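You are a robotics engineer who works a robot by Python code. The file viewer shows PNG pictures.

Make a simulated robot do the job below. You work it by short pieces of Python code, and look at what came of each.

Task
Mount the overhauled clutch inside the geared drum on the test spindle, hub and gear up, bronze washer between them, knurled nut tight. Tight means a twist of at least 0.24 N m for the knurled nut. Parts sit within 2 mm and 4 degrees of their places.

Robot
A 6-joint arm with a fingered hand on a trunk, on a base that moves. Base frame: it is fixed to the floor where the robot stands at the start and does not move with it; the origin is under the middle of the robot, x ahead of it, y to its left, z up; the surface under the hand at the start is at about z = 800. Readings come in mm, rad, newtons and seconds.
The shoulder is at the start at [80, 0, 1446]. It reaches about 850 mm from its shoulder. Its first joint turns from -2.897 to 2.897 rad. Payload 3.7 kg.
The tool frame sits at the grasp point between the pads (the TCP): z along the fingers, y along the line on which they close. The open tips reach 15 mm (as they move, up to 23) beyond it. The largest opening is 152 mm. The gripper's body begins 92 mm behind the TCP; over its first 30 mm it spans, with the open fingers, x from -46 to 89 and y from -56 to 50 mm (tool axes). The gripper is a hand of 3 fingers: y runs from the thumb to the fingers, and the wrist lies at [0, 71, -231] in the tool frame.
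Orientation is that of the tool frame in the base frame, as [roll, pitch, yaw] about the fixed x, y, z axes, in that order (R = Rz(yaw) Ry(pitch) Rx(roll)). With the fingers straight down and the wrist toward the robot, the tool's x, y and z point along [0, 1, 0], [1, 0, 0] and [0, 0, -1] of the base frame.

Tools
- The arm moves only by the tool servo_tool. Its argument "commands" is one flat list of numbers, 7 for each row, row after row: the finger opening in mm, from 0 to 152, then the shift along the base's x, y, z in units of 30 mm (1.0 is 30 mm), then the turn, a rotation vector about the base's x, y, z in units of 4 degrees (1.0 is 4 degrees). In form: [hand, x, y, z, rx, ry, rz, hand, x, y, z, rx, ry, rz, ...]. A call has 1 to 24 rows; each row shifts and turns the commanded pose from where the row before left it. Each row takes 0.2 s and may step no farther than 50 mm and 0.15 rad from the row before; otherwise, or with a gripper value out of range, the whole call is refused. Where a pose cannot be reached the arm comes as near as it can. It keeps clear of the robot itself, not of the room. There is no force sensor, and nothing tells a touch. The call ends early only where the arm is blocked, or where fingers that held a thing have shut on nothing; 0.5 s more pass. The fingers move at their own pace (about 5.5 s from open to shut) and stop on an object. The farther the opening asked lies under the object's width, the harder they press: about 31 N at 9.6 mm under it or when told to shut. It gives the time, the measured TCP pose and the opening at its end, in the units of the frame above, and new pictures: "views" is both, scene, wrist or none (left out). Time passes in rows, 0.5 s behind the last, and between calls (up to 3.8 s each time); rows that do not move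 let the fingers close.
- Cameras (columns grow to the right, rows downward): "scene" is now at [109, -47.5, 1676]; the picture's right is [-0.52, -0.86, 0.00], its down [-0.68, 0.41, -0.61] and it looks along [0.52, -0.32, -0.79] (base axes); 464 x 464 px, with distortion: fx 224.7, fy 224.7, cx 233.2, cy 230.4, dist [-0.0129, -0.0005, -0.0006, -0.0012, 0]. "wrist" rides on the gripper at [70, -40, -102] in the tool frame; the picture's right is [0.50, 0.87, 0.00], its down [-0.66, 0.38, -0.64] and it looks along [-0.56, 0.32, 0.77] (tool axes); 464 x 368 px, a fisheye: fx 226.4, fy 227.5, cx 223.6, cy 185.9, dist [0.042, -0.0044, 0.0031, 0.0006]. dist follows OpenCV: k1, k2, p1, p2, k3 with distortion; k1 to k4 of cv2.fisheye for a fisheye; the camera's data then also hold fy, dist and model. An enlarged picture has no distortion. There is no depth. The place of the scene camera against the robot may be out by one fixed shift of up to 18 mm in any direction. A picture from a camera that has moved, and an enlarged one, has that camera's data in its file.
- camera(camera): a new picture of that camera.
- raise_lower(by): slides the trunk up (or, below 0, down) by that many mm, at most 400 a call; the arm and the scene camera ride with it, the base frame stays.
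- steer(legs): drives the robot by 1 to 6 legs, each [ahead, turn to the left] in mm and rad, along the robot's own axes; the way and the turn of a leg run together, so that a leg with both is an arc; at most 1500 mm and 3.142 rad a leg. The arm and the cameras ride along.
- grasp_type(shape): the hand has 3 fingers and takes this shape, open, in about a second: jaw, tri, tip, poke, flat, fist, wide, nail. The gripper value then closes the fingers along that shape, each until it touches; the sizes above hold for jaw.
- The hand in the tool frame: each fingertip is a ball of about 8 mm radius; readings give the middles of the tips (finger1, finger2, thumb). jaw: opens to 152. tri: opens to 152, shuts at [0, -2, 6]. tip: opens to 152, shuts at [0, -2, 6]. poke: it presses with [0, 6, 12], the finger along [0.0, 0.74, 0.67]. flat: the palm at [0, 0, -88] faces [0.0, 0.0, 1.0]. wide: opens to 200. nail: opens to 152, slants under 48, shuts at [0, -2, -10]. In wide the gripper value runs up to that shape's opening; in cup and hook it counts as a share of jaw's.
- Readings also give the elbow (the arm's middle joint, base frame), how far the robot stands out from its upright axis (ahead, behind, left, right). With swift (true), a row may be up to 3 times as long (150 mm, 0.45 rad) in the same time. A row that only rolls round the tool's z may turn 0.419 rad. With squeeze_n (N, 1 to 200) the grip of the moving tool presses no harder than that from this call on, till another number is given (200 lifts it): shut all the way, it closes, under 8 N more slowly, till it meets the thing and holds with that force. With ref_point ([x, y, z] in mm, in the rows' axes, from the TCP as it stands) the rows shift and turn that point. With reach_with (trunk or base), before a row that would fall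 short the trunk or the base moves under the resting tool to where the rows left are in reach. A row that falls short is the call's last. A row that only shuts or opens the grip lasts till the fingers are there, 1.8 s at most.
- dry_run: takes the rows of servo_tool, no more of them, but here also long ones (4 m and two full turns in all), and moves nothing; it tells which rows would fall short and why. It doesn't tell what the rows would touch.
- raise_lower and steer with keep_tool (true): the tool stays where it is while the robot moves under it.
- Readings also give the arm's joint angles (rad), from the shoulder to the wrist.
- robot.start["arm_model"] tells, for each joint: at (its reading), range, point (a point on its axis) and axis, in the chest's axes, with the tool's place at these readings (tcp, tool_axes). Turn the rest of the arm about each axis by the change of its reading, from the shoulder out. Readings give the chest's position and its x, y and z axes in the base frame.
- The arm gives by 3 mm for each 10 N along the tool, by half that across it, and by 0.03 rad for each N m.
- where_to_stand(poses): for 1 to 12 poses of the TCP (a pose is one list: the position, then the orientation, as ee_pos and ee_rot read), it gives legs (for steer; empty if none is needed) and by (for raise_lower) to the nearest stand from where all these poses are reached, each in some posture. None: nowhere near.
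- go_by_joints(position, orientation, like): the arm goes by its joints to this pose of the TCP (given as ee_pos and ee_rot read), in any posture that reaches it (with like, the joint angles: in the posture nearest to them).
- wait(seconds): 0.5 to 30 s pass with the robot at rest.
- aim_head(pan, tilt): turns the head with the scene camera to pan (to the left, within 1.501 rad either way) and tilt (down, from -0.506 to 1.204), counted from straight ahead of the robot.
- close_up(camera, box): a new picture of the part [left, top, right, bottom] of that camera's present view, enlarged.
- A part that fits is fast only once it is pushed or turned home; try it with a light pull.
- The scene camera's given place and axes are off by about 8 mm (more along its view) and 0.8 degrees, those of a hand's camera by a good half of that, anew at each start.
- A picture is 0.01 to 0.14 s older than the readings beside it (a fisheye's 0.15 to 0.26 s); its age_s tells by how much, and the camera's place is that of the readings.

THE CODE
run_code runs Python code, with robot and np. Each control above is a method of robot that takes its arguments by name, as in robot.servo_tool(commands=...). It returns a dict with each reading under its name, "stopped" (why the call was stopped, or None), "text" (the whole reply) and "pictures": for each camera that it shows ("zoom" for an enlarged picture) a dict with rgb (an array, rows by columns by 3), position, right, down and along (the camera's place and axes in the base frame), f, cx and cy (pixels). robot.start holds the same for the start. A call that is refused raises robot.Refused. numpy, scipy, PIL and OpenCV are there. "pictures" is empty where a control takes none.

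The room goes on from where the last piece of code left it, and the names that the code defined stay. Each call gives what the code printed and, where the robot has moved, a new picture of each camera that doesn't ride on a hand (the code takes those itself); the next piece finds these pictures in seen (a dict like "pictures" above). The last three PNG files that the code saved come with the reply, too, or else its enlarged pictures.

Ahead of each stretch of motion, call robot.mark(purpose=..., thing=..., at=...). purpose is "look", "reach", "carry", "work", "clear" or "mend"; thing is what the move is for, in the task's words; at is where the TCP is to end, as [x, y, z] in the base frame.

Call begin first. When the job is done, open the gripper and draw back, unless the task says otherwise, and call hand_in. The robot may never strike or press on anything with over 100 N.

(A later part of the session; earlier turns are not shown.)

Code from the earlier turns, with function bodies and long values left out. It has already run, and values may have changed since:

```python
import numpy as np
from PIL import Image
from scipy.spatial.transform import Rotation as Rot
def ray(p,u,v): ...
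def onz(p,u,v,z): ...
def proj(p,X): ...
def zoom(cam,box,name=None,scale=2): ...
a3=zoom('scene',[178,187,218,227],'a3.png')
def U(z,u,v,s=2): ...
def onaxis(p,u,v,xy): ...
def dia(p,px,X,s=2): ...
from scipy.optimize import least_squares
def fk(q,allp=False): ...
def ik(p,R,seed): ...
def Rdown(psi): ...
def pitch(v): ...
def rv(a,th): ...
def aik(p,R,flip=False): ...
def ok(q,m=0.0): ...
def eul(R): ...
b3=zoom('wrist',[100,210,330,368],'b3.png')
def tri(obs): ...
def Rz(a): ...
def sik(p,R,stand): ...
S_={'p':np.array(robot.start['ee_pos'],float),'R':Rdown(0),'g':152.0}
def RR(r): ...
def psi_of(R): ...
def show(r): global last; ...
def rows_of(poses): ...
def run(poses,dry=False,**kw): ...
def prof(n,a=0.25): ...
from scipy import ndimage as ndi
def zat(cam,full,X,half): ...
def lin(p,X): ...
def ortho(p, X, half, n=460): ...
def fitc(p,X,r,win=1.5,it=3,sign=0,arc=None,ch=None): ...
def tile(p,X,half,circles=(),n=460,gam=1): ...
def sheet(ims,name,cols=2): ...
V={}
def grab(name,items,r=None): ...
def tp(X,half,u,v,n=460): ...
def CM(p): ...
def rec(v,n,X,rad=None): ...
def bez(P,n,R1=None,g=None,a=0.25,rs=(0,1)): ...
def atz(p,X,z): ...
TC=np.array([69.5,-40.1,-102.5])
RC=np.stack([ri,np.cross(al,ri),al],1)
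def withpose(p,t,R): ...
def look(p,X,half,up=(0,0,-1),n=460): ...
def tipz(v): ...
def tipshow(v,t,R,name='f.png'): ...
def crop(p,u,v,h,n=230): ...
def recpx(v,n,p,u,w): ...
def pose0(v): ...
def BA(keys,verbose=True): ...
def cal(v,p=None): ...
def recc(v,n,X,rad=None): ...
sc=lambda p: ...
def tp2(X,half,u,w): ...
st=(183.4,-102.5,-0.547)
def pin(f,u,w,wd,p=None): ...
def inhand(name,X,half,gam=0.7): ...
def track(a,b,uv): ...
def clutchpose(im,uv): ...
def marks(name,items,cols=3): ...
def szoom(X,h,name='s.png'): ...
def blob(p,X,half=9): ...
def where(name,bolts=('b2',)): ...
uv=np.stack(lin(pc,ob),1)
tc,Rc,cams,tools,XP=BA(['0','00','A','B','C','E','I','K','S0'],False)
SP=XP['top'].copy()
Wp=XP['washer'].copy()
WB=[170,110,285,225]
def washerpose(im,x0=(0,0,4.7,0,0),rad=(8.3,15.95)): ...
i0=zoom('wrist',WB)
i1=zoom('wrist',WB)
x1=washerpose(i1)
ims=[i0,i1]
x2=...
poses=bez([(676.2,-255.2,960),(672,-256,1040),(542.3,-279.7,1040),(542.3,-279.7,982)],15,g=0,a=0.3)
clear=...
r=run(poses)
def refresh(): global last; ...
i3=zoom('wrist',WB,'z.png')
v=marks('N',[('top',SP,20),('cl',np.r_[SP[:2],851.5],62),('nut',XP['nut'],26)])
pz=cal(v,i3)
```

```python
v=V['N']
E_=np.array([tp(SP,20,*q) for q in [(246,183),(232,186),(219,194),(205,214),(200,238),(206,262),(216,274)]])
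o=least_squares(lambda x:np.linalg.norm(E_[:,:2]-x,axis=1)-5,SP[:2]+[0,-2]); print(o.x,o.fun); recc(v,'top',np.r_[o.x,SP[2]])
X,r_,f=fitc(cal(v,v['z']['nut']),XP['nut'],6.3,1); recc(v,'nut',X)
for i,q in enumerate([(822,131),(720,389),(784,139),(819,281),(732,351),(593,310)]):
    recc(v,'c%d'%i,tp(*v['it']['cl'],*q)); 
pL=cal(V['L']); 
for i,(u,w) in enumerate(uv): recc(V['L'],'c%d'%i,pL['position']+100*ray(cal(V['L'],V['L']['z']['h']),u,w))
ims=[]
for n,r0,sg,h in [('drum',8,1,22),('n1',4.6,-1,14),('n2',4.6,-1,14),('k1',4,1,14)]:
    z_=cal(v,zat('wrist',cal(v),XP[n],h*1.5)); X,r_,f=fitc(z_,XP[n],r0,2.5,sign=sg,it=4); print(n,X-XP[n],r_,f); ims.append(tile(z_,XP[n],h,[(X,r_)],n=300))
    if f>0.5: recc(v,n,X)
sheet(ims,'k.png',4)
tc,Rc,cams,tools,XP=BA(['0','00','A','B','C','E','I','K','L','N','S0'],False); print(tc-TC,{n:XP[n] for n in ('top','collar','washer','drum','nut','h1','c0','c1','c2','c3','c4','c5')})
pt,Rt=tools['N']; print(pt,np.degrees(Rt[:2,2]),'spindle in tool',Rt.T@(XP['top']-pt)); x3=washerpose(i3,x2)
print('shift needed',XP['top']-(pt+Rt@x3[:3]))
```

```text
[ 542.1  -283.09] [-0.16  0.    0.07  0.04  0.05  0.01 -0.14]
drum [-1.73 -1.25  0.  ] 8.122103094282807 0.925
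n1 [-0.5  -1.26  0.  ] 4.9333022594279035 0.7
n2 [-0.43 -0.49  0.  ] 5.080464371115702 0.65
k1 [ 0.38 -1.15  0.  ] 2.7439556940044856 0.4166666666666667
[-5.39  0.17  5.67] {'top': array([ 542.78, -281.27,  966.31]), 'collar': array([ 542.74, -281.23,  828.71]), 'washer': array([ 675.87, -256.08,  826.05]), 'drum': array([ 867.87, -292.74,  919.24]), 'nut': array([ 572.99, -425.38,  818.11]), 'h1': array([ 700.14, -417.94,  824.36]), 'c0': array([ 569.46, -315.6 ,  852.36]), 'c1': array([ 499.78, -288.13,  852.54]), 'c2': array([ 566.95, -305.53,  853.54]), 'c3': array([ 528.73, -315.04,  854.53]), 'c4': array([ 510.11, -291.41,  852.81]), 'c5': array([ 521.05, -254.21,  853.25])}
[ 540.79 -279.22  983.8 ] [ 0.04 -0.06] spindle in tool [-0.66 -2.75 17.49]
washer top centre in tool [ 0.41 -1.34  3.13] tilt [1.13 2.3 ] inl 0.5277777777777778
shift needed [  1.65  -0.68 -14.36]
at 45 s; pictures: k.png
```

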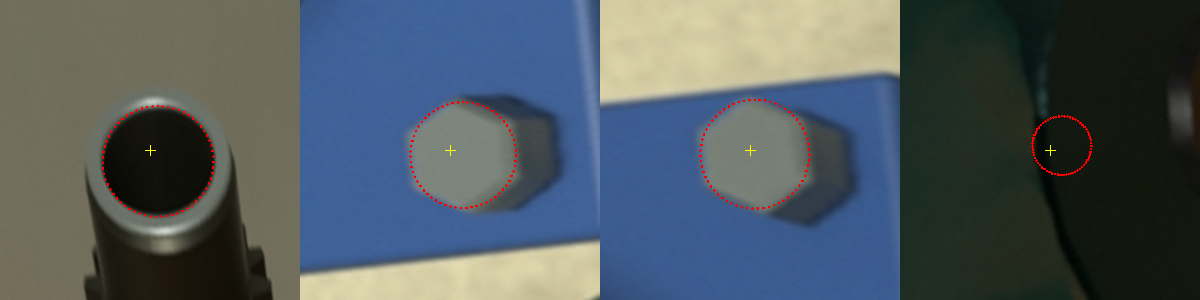

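```python
SP=XP['top'].copy()
S_['p']=np.array([540.8,-279.2,983.5])
r=run(bez([(542.2,-280.0,980),(542.2,-280.0,975),(542.2,-280.0,962)],4,g=0,a=0.35))
i4=zoom('wrist',WB,'z.png'); x4=washerpose(i4,x3)
v=marks('O',[('top',SP,20),('cl',np.r_[SP[:2],852.4],62)])
pt,Rt=pose0(v); pz=cal(v,i4)
X,r_,f=fitc(pz,SP,5,2,it=4); print('top',X,r_,f,'washer',pt+Rt@x4[:3])
```

```text
t 46.0 pos [ 543.4 -281.2  959.4] psi 121.09 z-axis(deg) [ 0.11 -0.18] gap 28.5 stopped None
   q [-0.26  0.04  0.    2.27 -0.46 -1.74 -2.62] chest [ 183.5 -102.3 1378.3] tips [[17.1, 10.1, 6.2], [-18.0, 10.6, 4.9], [-0.1, -23.7, 6.0]]
washer top centre in tool [-0.1  -1.32  3.76] tilt [-0.87 -0.02] inl 0.5
pose [ 542.75 -280.95  959.63] ['top', 'cl']
top [ 542.37 -281.33  966.31] 5.005273277376029 0.8833333333333333 washer [ 543.52 -282.04  955.88]
at 46 s; pictures: scene, z.png, w.png, t.png
```

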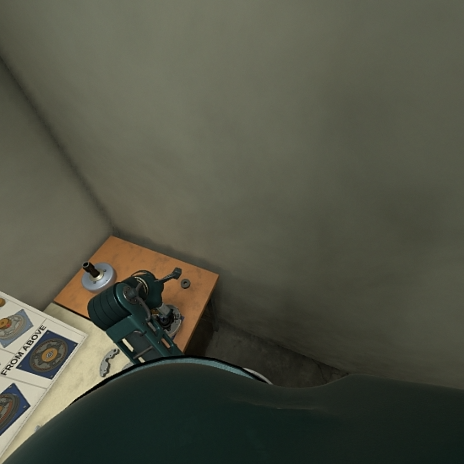

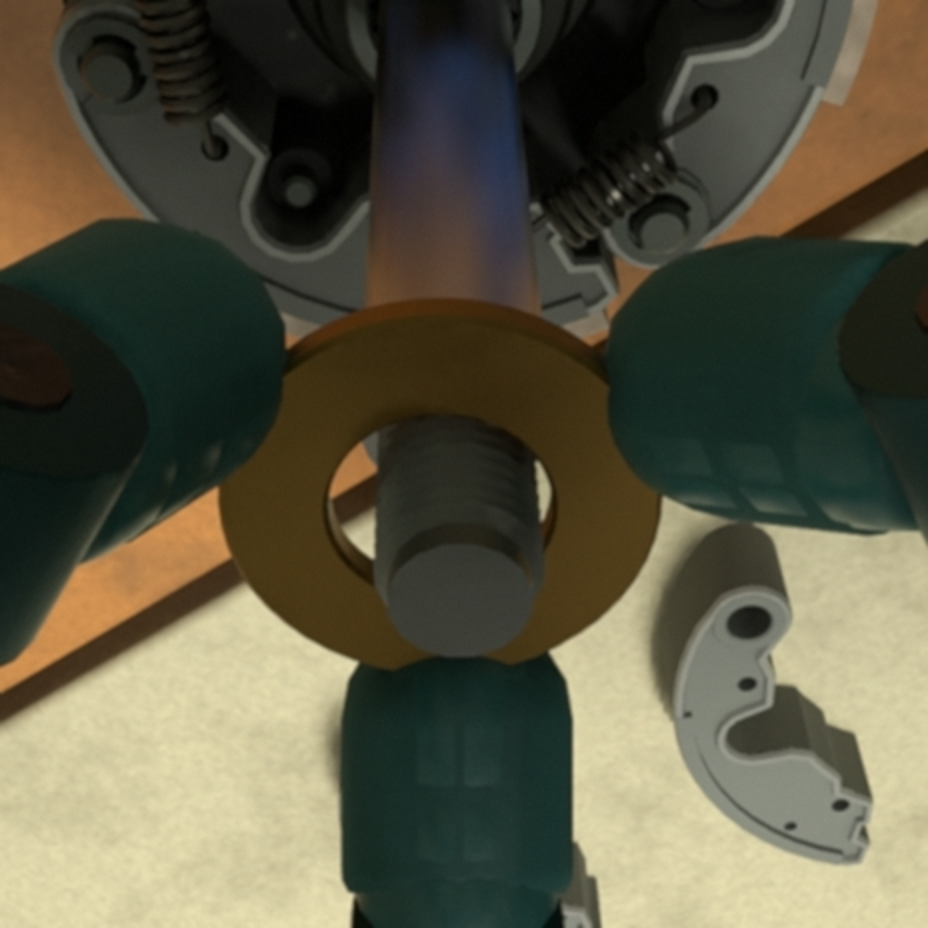

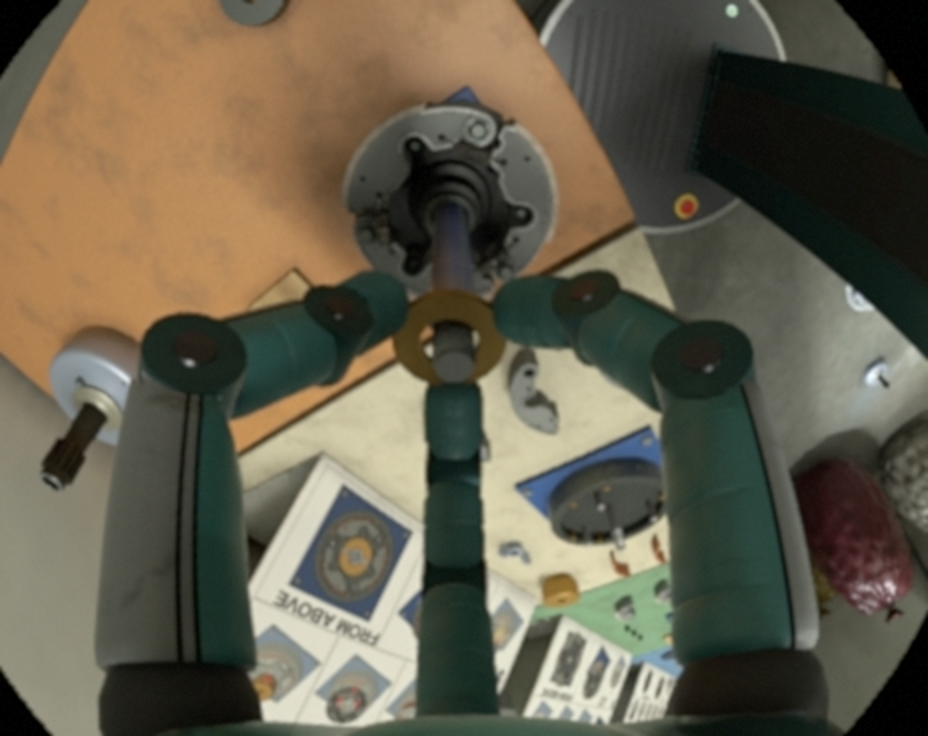

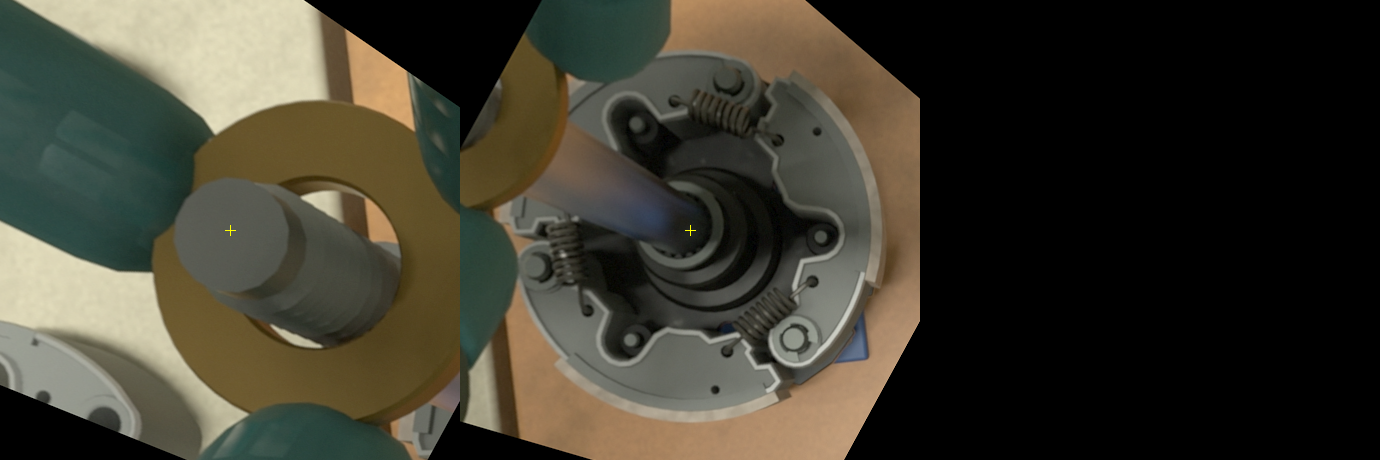

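```python
S_['p']=np.array([543.1,-280.8,960.0])
r=run([((542.0,-280.2,z_),S_['R'],0) for z_ in (958,954,949,942,930,915,900,888,882,880.3)])
i5=zoom('wrist',WB,'z.png'); x5=washerpose(i5,x3)
v=marks('P',[])
```

```text
t 48.5 pos [ 543.5 -280.2  880.6] psi 121.09 z-axis(deg) [ 0.11 -0.18] gap 28.6 stopped None
   q [-0.26 -0.07  0.    2.06 -0.45 -1.45 -2.48] chest [ 183.4 -102.3 1378.3] tips [[17.1, 10.1, 6.2], [-18.0, 10.6, 4.9], [0.1, -23.7, 6.0]]
washer top centre in tool [ 0.56 -1.38  2.87] tilt [-0.24  0.21] inl 0.5444444444444444
pose [ 542.42 -280.82  881.03] []
at 48 s; pictures: scene, z.png, w.png
```

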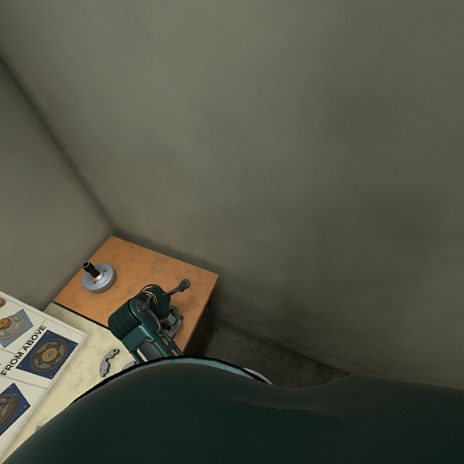

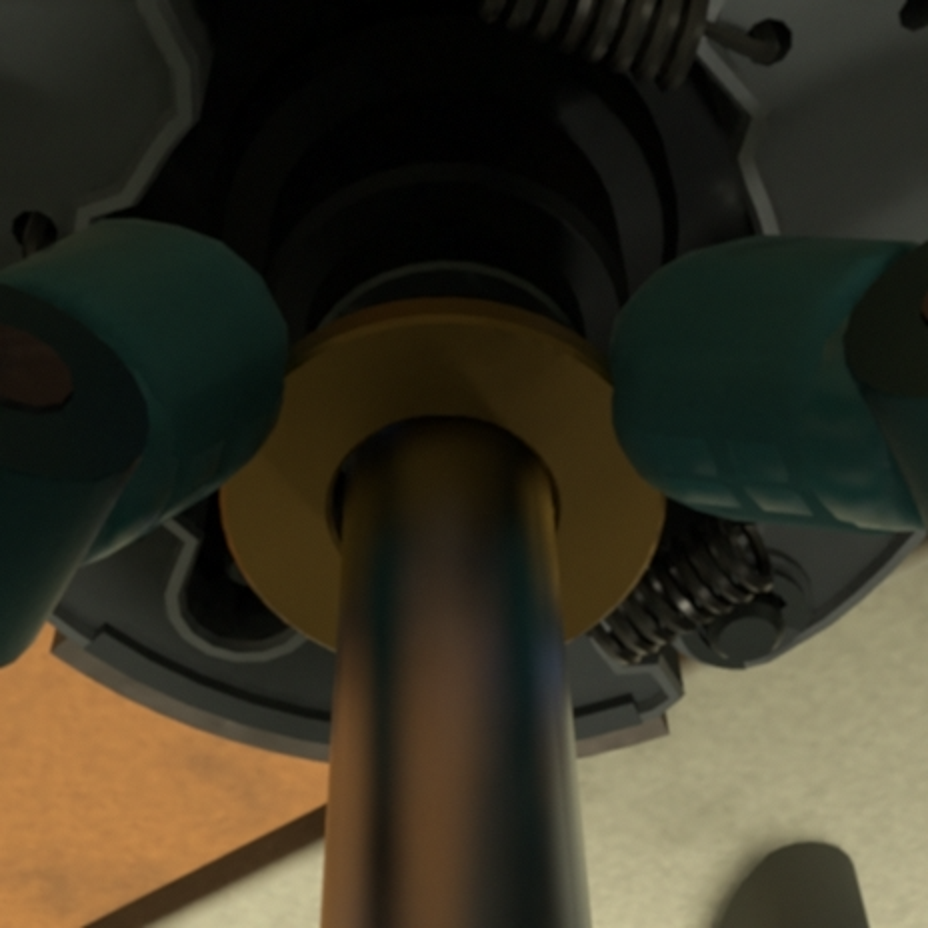

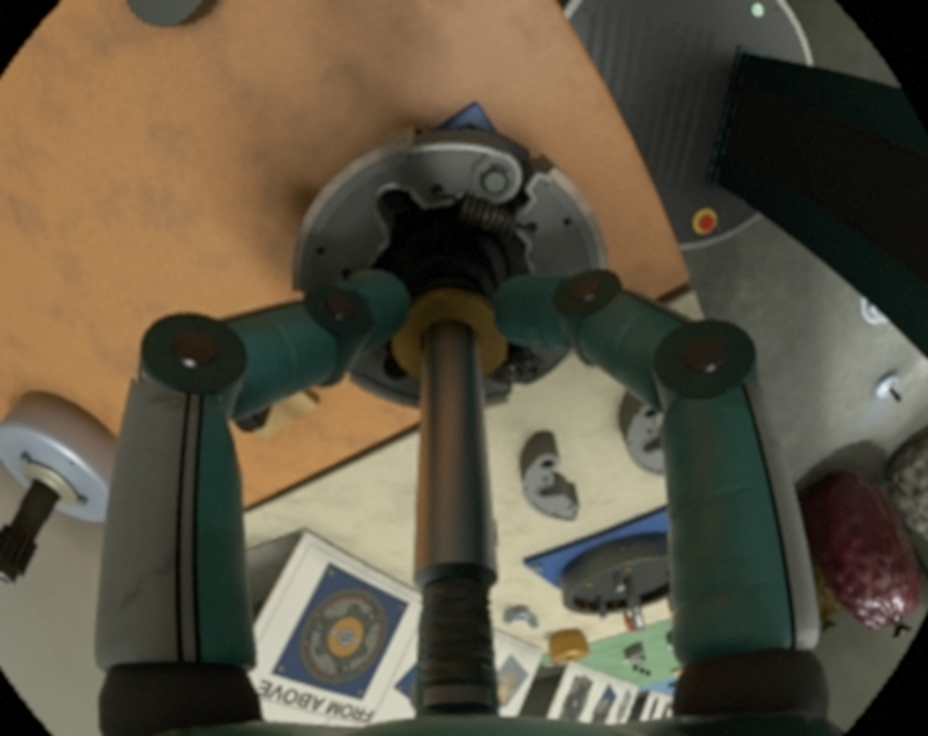

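```python
robot.mark(purpose='clear',thing='bronze washer',at=[542,-280.2,990])
r=run([(S_['p'],S_['R'],40)])
v=marks('Q',[('washer',np.r_[SP[:2],865],26),('drum',XP['drum']-[0,0,50],75)])
X,r_,f=fitc(cal(v,v['z']['washer']),np.r_[SP[:2],865],15.9,2,ch=(-1,-1,2),arc=range(130,350,3)); print(X,r_,f)
DP=XP['drum'].copy()
vv=V['C']; zz=withpose(vv['z']['drum'],*cams['C'])
a,ex,ey=look(withpose(b3,*cams['0']),DP-[0,0,55],70,up=(0,0,1),n=460); b,_,_=look(withpose(a3,*cams['S0']),DP-[0,0,40],40,up=(0,0,1),n=460)
c,_,ey=look(cal(v,v['z']['drum']),DP-[0,0,40],50,up=(0,0,1),n=460)
sheet([Image.fromarray((255*(x/255.)**0.5).astype('u1')) for x in (a,b,c)],'z.png',3)
st=(183.4,-102.3,-0.547)
for n,p in [('drum',(DP[0],DP[1],885)),('sp',(542,-281,1064)),('sp',(542,-281,912))]:
  for psi in (121,130,138,146):
    zs=[zc for zc in range(1100,1481,5) if ok(sik(p,Rdown(psi),st+(zc,)),0.03)]
    print(n,psi,(zs[0],zs[-1]) if zs else None)
```

```text
t 49.6 pos [ 543.5 -280.1  880.6] psi 121.09 z-axis(deg) [ 0.11 -0.18] gap 39.2 stopped None
   q [-0.26 -0.07  0.    2.06 -0.45 -1.45 -2.48] chest [ 183.4 -102.3 1378.3] tips [[24.0, 14.2, 5.9], [-23.5, 14.7, 6.0], [-0.9, -29.1, 5.9]]
pose [ 542.4  -280.77  881.03] ['washer', 'drum']
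[ 542.31 -282.17  865.  ] 15.933723066115084 0.6891891891891891
drum 121 (1100, 1270)
drum 130 (1100, 1295)
drum 138 (1100, 1315)
drum 146 (1100, 1325)
sp 121 (1425, 1480)
sp 130 (1415, 1480)
sp 138 (1410, 1480)
sp 146 None
sp 121 (1270, 1480)
sp 130 (1265, 1480)
sp 138 (1260, 1480)
sp 146 (1385, 1480)
at 50 s; pictures: scene, w.png, t.png, z.png
```

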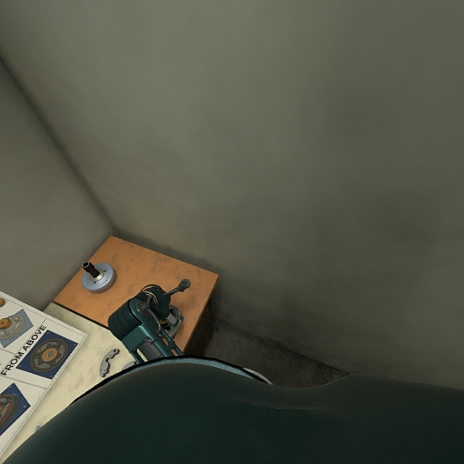

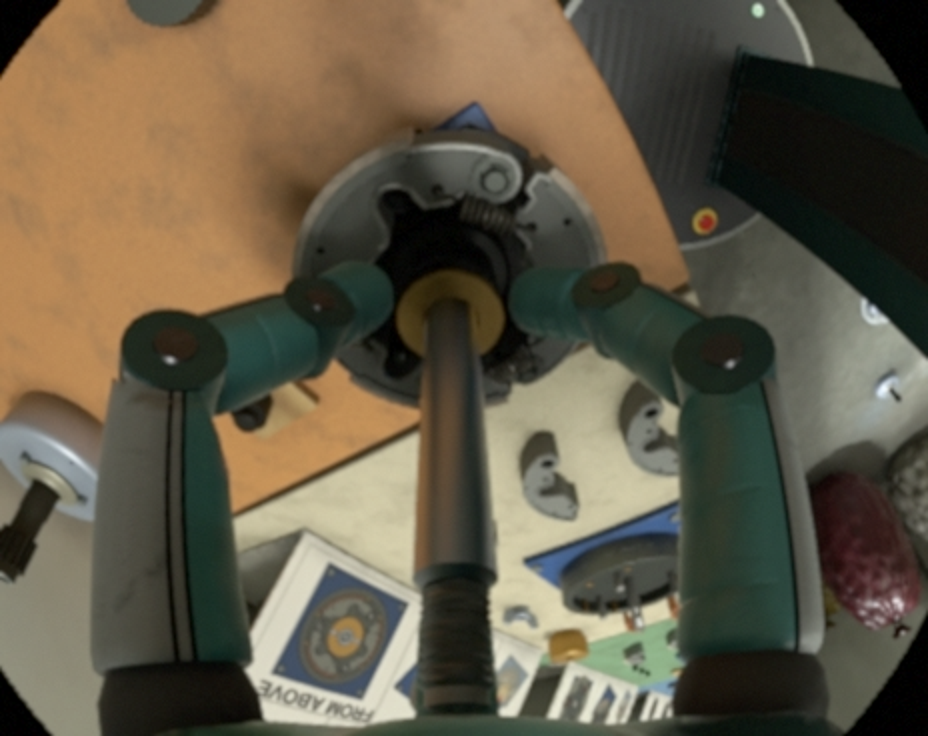

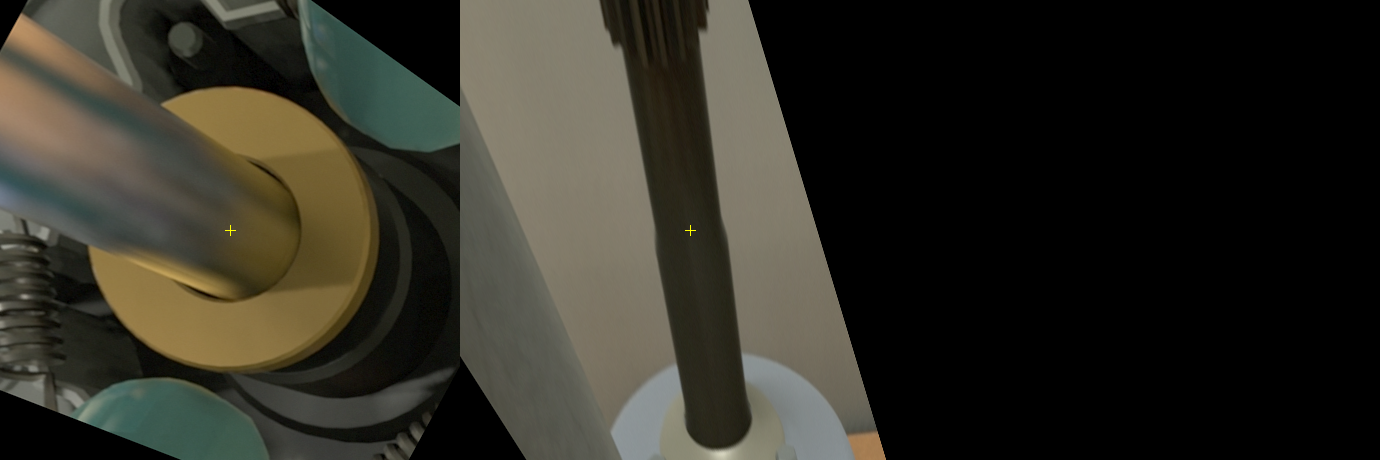

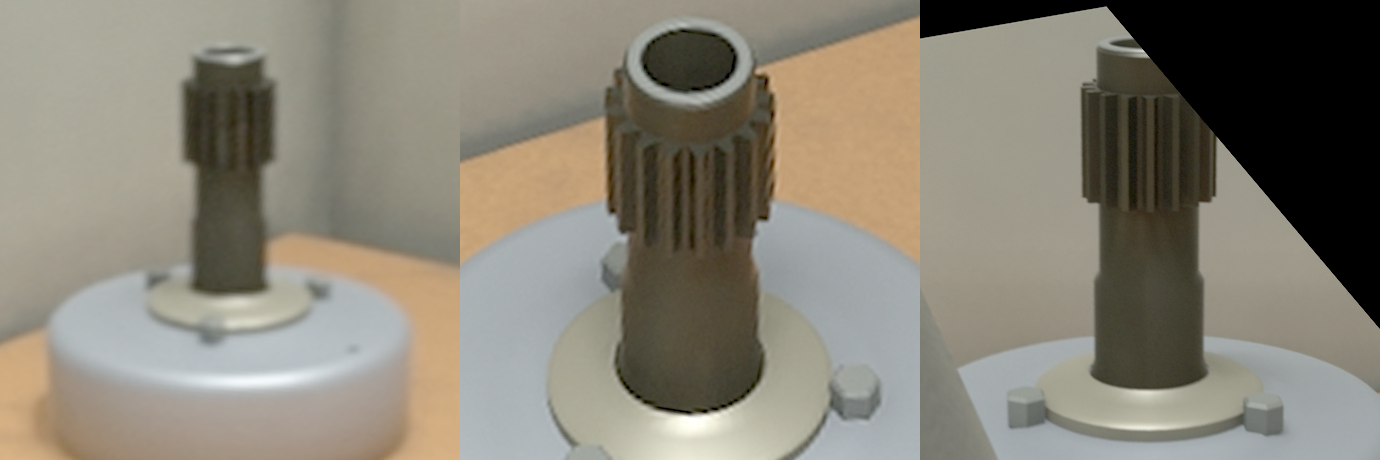

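```python
S_['p']=np.array([542.4,-280.6,880.6])
up=[(542.4,-280.6,z_) for z_ in (885,897,917,942,968)]
pts=np.array(up+[(547,-280.8,993),(568,-281.6,1010),(601,-282.8,1017),(640,-284.2,1018),(682,-285.8,1016),(724,-287.4,1012),(764,-288.8,1007),(799,-290.1,1000),(828,-291.2,993),(850,-292,985),(863,-292.5,978.5),(DP[0],DP[1],975)])
sr=np.clip((np.arange(len(pts))-3)/(len(pts)-5),0,1)
poses=[(p,Rdown(121+11*s),54) for p,s in zip(pts,sr)]
print([ok(sik(p,R,st+(1378.3,)),0.02) for p,R,_ in poses]); run(poses,dry=True)
```

```text
[np.True_, np.True_, np.True_, np.True_, np.True_, np.True_, np.True_, np.True_, np.True_, np.True_, np.True_, np.True_, np.True_, np.True_, np.True_, np.True_, np.True_]
rows 17 max step 42.220374228564104 0.01599885147661516
every row is in reach
fingertips at the last pose, as now bent (base frame): [[841.0, -298.0, 969.0], [876.0, -266.0, 969.0], [887.0, -314.0, 969.0]]
at 50 s; pictures: scene
```

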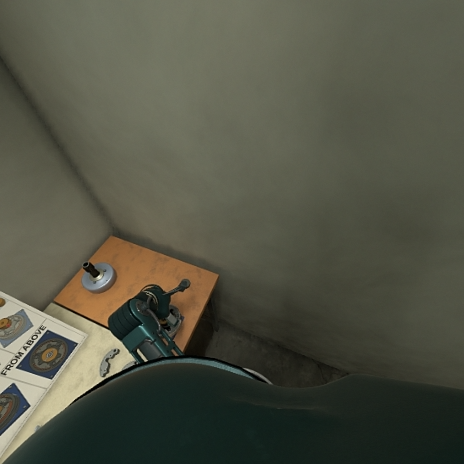

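```python
robot.mark(purpose='reach',thing='geared drum',at=[float(DP[0]),float(DP[1]),884])
r=run(poses,squeeze_n=18)
v=marks('R',[('drum',DP,22),('bell',np.r_[DP[:2],842],66)],2)
X,r_,f=fitc(cal(v,v['z']['drum']),DP,8.1,2,sign=1); print(X,r_,f); recc(v,'drum',X,r_)
sR=szoom(np.r_[SP[:2],880]+[20,-40,0],50)
```

```text
t 53.4 pos [ 868.5 -292.   976.4] psi 131.86 z-axis(deg) [-0.03 -0.23] gap 53.7 stopped None
   q [-0.38  1.06  0.    0.52 -0.48 -1.04 -2.34] chest [ 183.6 -102.4 1378.3] tips [[30.1, 18.1, 6.1], [-30.6, 17.9, 6.1], [0.9, -34.4, 5.8]]
pose [ 867.48 -292.46  976.03] ['drum', 'bell']
[ 869.81 -293.35  919.24] 8.268844043799861 1.0
at 53 s; pictures: scene, w.png, t.png, s.png
```

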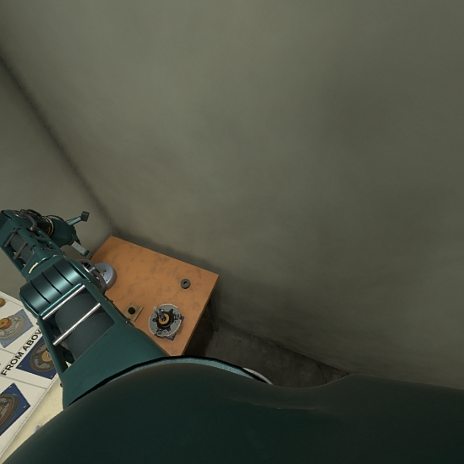

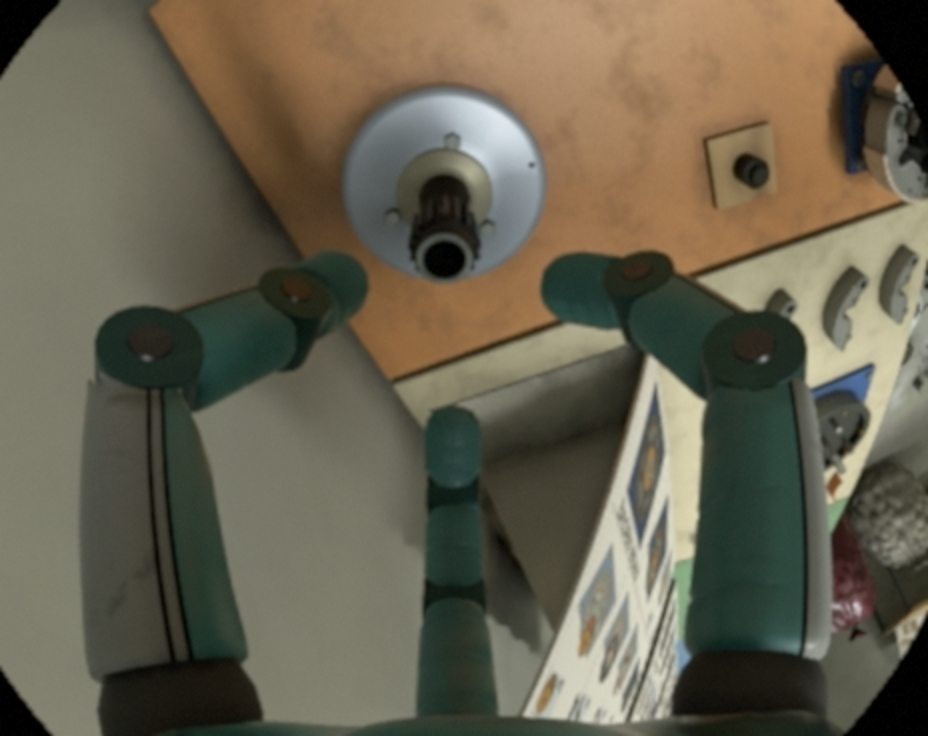

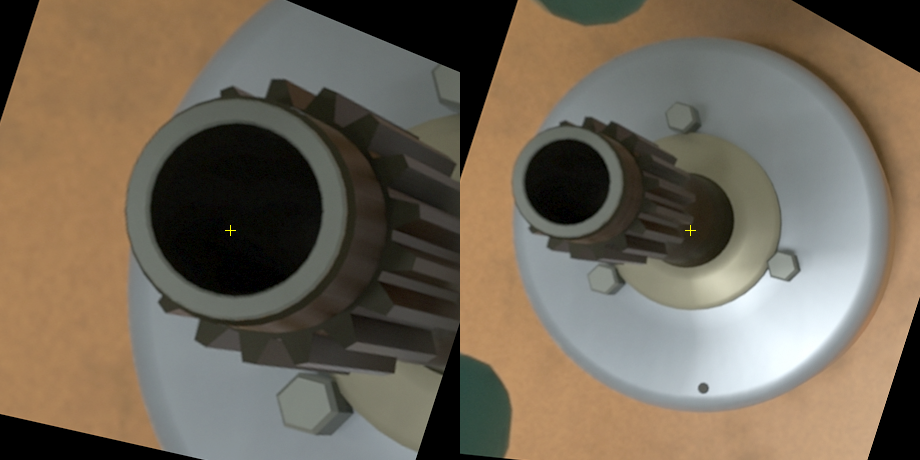

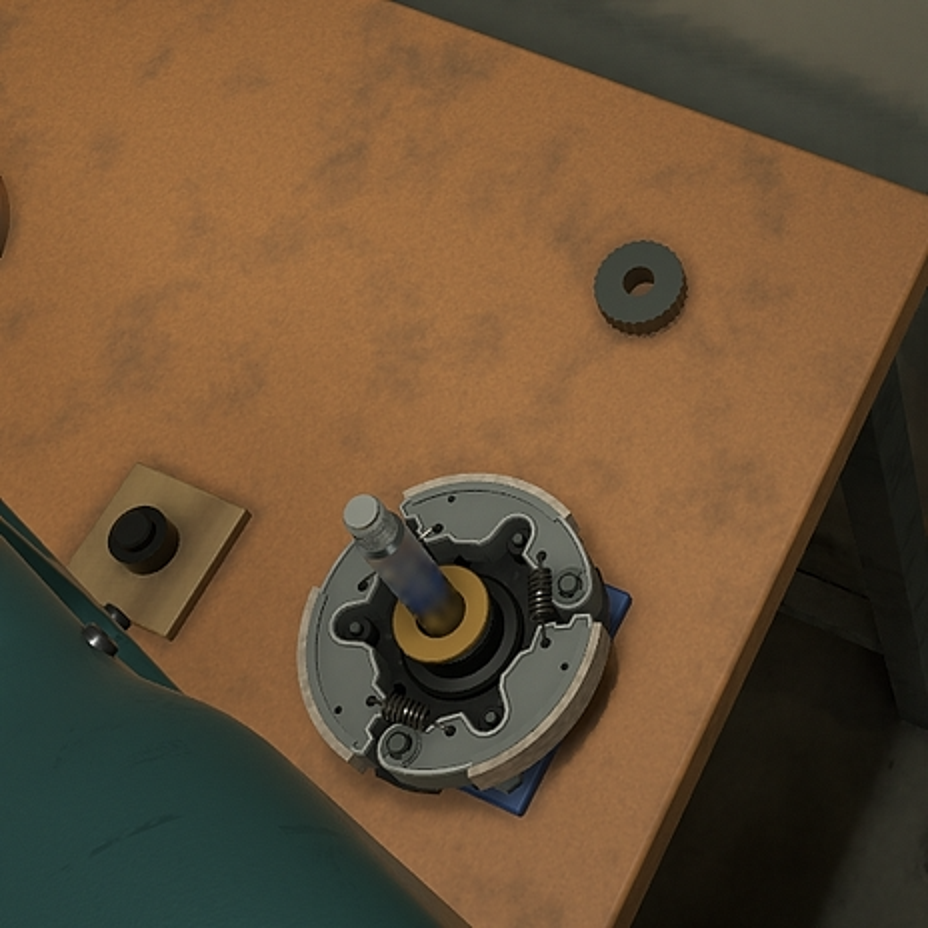

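```python
r=robot.raise_lower(by=-90); show(r); S_['p'][2]-=90
v=marks('S',[('drum',DP,22),('bell',np.r_[DP[:2],842],66),('cl',np.r_[SP[:2],852.4],70)],3)
X,r_,f=fitc(cal(v,v['z']['drum']),DP+[2,-0.6,0],8.2,2,sign=1); print(X,r_,f); recc(v,'drum',X,r_)
```

```text
t 55.1 pos [ 867.5 -292.9  885.5] psi 131.86 z-axis(deg) [ 0.06 -0.15] gap 53.7 stopped None
   q [-0.38  1.06  0.    0.51 -0.49 -1.04 -2.33] chest [ 183.1 -101.3 1288.5] tips [[30.1, 18.1, 6.1], [-30.6, 17.9, 6.1], [0.9, -34.4, 5.8]]
cl not in view
pose [ 867.64 -292.81  885.77] ['drum', 'bell']
[ 868.83 -293.46  919.24] 9.501801715478422 0.6333333333333333
at 55 s; pictures: scene, w.png, t.png
```

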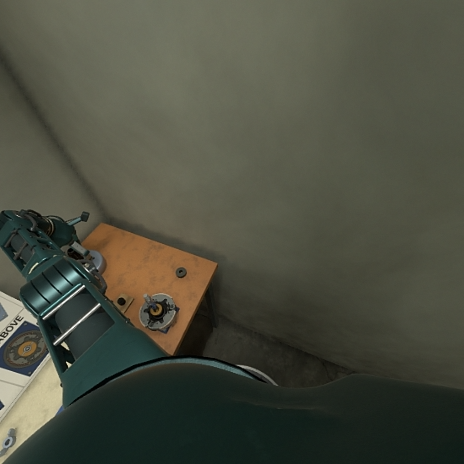

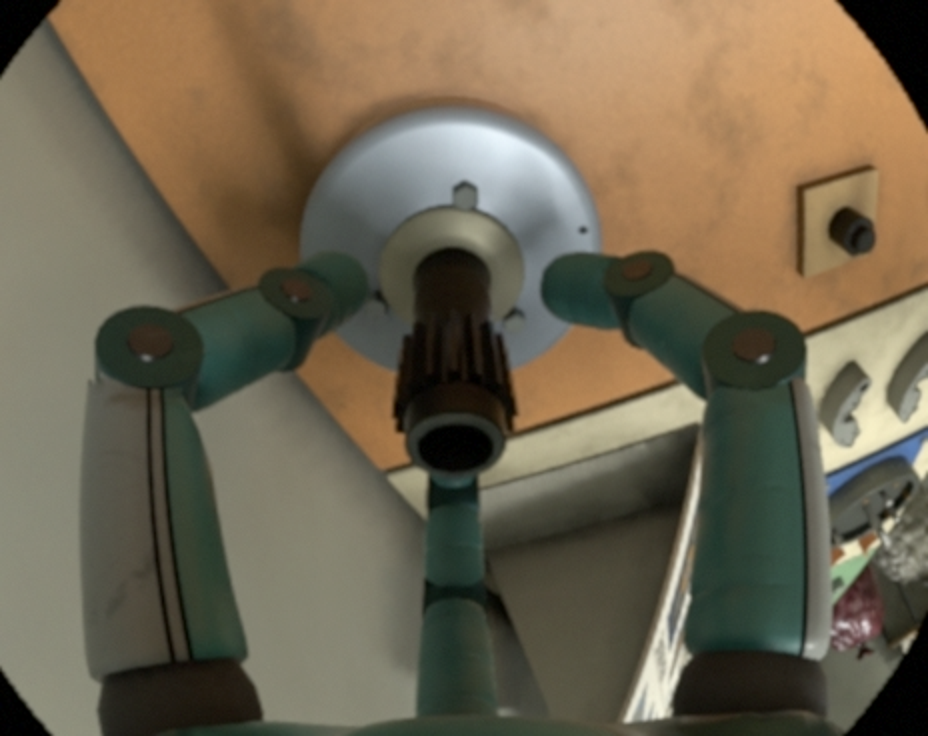

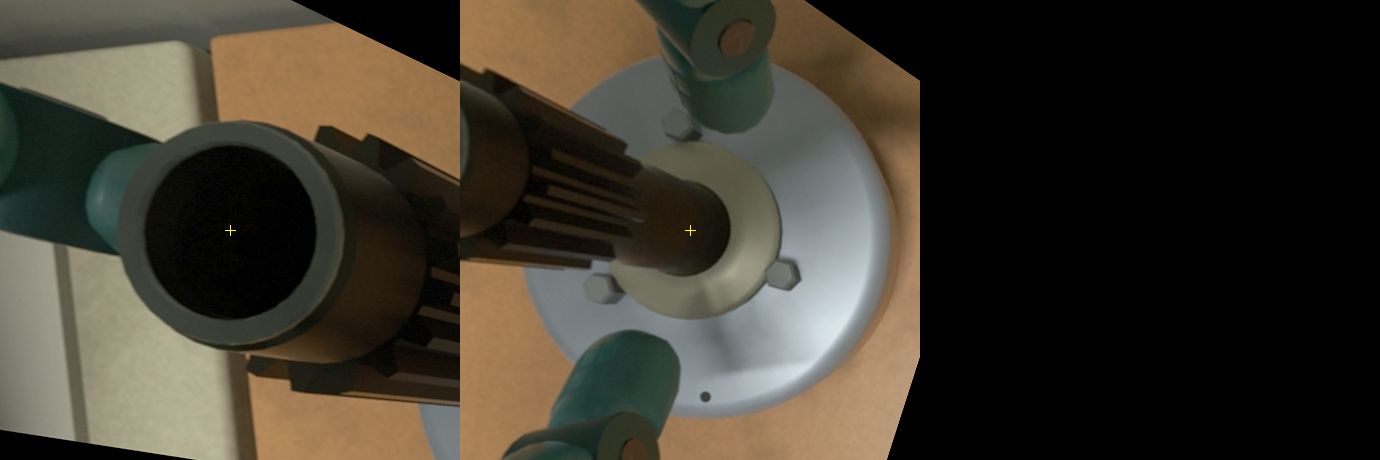

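```python
v=V['S']; cv_=cal(v); X,r_,f=fitc(cal(v,v['z']['drum']),DP,8.2,0.8,sign=1); print(X,r_,f); Dtop=X.copy(); rD=r_; del v['obs']['drum']
dm=np.array([atz(cv_,tp(*v['it']['bell'],*q),z_) for q,z_ in [((782,275),843.2),((601,289),843.2),((705.5,396.5),838)]])
DB=[135,45,335,245]
d0=zoom('wrist',DB); uvd=np.stack(lin(cal(v,d0),dm),1); ptS,RtS=pose0(v)
dm_t=(dm-Dtop)@Rdown(131.9)
def drumpose(im,prev,uvp,x0):
    uv=track(prev,im,uvp); p=withpose(im,tc,Rc)
    X,r_,f=fitc(p,x0[:3],rD,1.3,sign=1); ut=np.array(lin(p,X)); dep=(X[2]-tc[2])*rD/r_
    def res(x):
        return np.r_[(np.stack(lin(p,x[:3]+dm_t@Rot.from_rotvec(x[3:]).as_matrix().T),1)-uv).ravel(),2*(np.array(lin(p,x[:3]))-ut),0.3*(x[2]-tc[2]-dep)]
    o=least_squares(res,x0); ax=Rot.from_rotvec(o.x[3:]).as_matrix()[:,2]
    print('drum top in tool',o.x[:3],'rot',np.degrees(o.x[3:]),'mouth',o.x[:3]+85*ax,'rms %.2f inl %.2f'%(o.fun.std(),f)); return o.x,uv
xd,_=drumpose(d0,d0,uvd,np.r_[RtS.T@(Dtop-ptS),0,0,0])
S_['p']=np.array([867.7,-292.8,885.6])
P=S_['p']-[0,0,1.2]
r=run([(P,S_['R'],0),(P,S_['R'],0)]+[(P,S_['R'],0)]*6,squeeze_n=18)
d1=zoom('wrist',DB); xd1,uv1=drumpose(d1,d0,uvd,xd)
sheet([Image.fromarray((255*(x['rgb']/255.)**0.7).astype('u1')) for x in (d0,d1)],'t.png',2)
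```

```text
[ 867.62 -292.78  919.24] 8.317904540227984 0.9833333333333333
drum top in tool [  0.03  -0.12 -33.45] rot [-0.22 -0.05 -0.01] mouth [-0.03  0.22 51.55] rms 0.05 inl 0.95
t 57.7 pos [ 868.5 -292.3  883.7] psi 131.86 z-axis(deg) [ 0.06 -0.15] gap 20.2 stopped None
   q [-0.38  1.06  0.    0.5  -0.49 -1.03 -2.33] chest [ 183.2 -101.8 1288.8] tips [[14.8, 9.6, 5.8], [-14.7, 8.0, 5.9], [0.3, -18.2, 5.6]]
drum top in tool [  1.94  -1.29 -36.2 ] rot [-1.07 -1.39 -0.2 ] mouth [-0.12  0.31 48.76] rms 0.39 inl 0.52
at 58 s; pictures: scene, t.png
```

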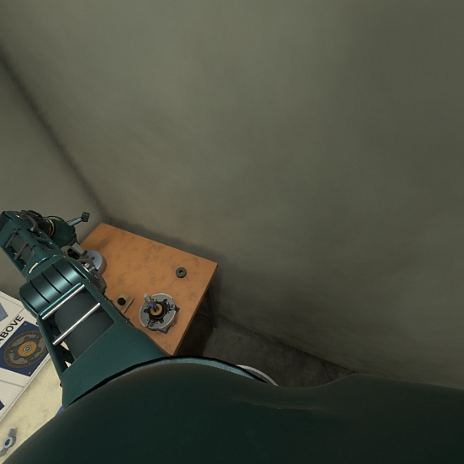

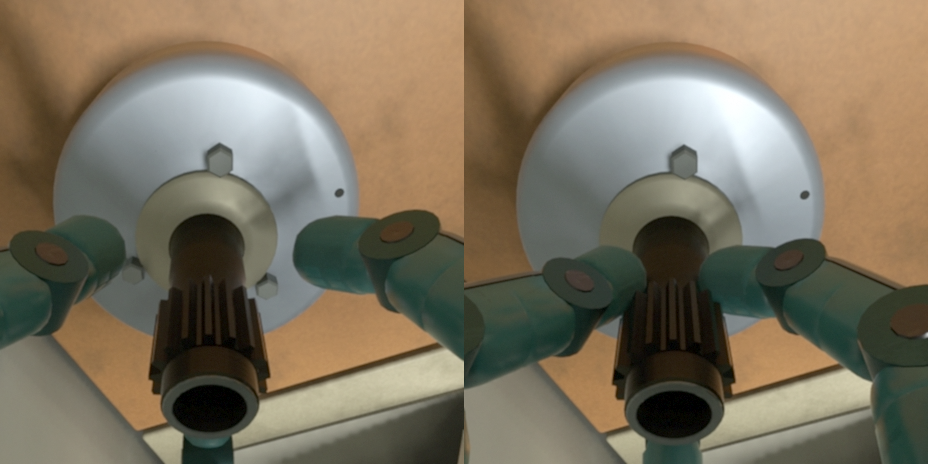

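```python
keep=[0,2]
def ringfit(p,X0,r0,sign=1,span=2.0):
    best=None
    for dx in (-span,-span/2,0,span/2,span):
        for dy in (-span,-span/2,0,span/2,span):
            X,r_,f=fitc(p,np.array(X0)+[dx,dy,0],r0,0.8,sign=sign)
            s=f-abs(r_/r0-1)*2
            if best is None or s>best[0]: best=(s,X,r_,f)
    return best[1:]
def drumpose(im,prev,uvp,x0):
    uv=track(prev,im,uvp); p=withpose(im,tc,Rc)
    X,r_,f=ringfit(p,x0[:3],rD); ut=np.array(lin(p,X)); dep=(X[2]-tc[2])*rD/r_
    def res(x):
        return np.r_[(np.stack(lin(p,x[:3]+dm_t[keep]@Rot.from_rotvec(x[3:]).as_matrix().T),1)-uv).ravel(),2*(np.array(lin(p,x[:3]))-ut),0.8*(x[2]-tc[2]-dep)]
    o=least_squares(res,x0); ax=Rot.from_rotvec(o.x[3:]).as_matrix()[:,2]
    print('drum top in tool',o.x[:3],'rot',np.degrees(o.x[3:]),'mouth',o.x[:3]+85*ax,'rms %.2f inl %.2f'%(o.fun.std(),f)); return o.x,uv
d1=zoom('wrist',DB); xd1,uv1=drumpose(d1,d0,uvd[keep],xd-[0,0,1.5,0,0,0])
robot.mark(purpose='carry',thing='geared drum',at=[542.6,-281,912])
r=run(bez([S_['p']+[0,0,14]],4,g=0,a=0.4))
d2=zoom('wrist',DB); xd2,uv2=drumpose(d2,d1,uv1,xd1)
sheet([Image.fromarray((255*(x['rgb']/255.)**0.7).astype('u1')) for x in (d1,d2)],'t.png',2)
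```

```text
drum top in tool [ -0.12  -0.01 -35.02] rot [-0.19  0.07  0.05] mouth [-0.02  0.28 49.98] rms 0.04 inl 1.00
t 59.5 pos [ 868.  -292.2  898.1] psi 131.86 z-axis(deg) [ 0.06 -0.15] gap 19.8 stopped None
   q [-0.38  1.03  0.    0.61 -0.47 -1.11 -2.37] chest [ 184.9 -101.8 1289.7] tips [[14.9, 7.4, 6.4], [-14.7, 8.0, 5.9], [0.3, -18.2, 5.6]]
drum top in tool [ -0.19  -0.11 -34.56] rot [-0.18 -0.11  0.07] mouth [-0.36  0.15 50.44] rms 0.03 inl 1.00
at 60 s; pictures: scene, t.png
```

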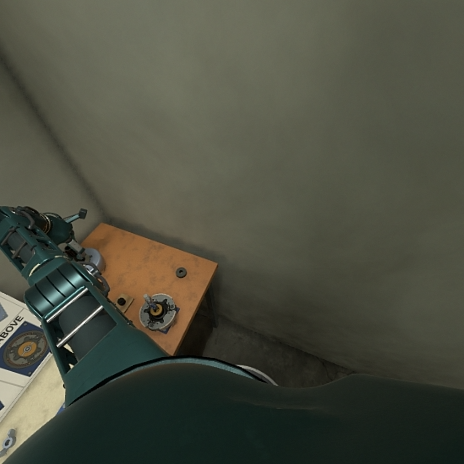

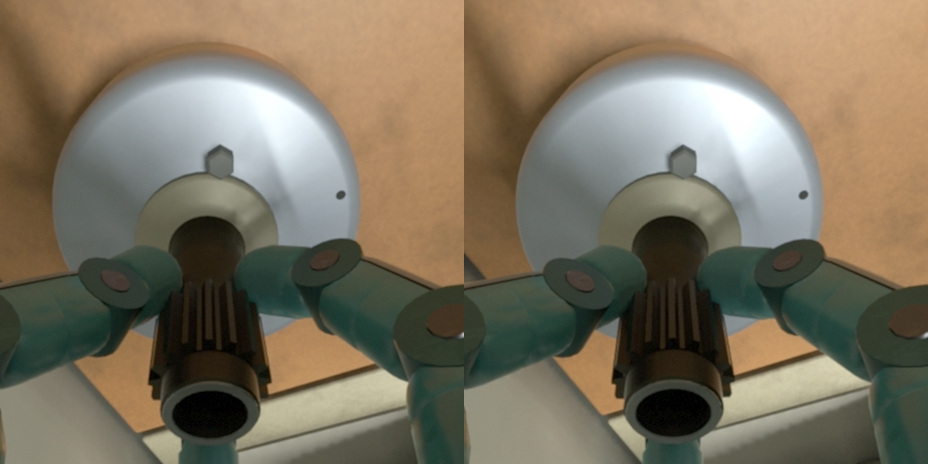

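```python
r=robot.raise_lower(by=188); show(r); S_['p'][2]+=188
d3=zoom('wrist',DB); xd3,uv3=drumpose(d3,d2,uv2,xd2)
assert r['stopped'] is None and abs(xd3[2]-xd2[2])<2
zc=r['chest position'][2]
poses=bez([(600,-283,1092),(542.8,-281.0,1085),(542.8,-281.0,1058)],16,g=0,a=0.35)
assert all(ok(sik(p,R,st+(zc,)),0.02) for p,R,_ in poses)
r=run(poses)
d4=zoom('wrist',DB,'z.png',1); xd4,uv4=drumpose(d4,d3,uv3,xd3)
v=marks('T',[('nut',XP['nut'],26),('stand',np.r_[Wp[:2],808.9],40),('cl',np.r_[SP[:2],852.4],62)])
```

```text
t 62.2 pos [ 868.4 -292.8 1086.1] psi 131.86 z-axis(deg) [ 0.06 -0.15] gap 19.9 stopped None
   q [-0.38  1.03  0.    0.62 -0.47 -1.11 -2.38] chest [ 186.  -101.9 1476.5] tips [[14.9, 9.2, 6.2], [-14.2, 7.6, 5.8], [0.3, -18.2, 5.6]]
drum top in tool [ -0.26  -0.16 -34.58] rot [-0.36 -0.13  0.07] mouth [-0.46  0.37 50.42] rms 0.03 inl 1.00
t 66.0 pos [ 543.5 -281.5 1058.9] psi 131.86 z-axis(deg) [ 0.06 -0.15] gap 20.0 stopped None
   q [-0.22  0.02  0.    2.31 -0.32 -1.69 -2.78] chest [ 183.7 -102.3 1476.8] tips [[15.0, 7.6, 5.5], [-14.7, 8.0, 5.7], [0.3, -18.2, 5.6]]
drum top in tool [  0.27  -0.48 -34.77] rot [-0.8  -0.6  -0.17] mouth [-0.63  0.7  50.22] rms 0.07 inl 1.00
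pose [ 543.08 -281.29 1059.36] ['nut', 'stand', 'cl']
at 66 s; pictures: scene, z.png, w.png, t.png
```

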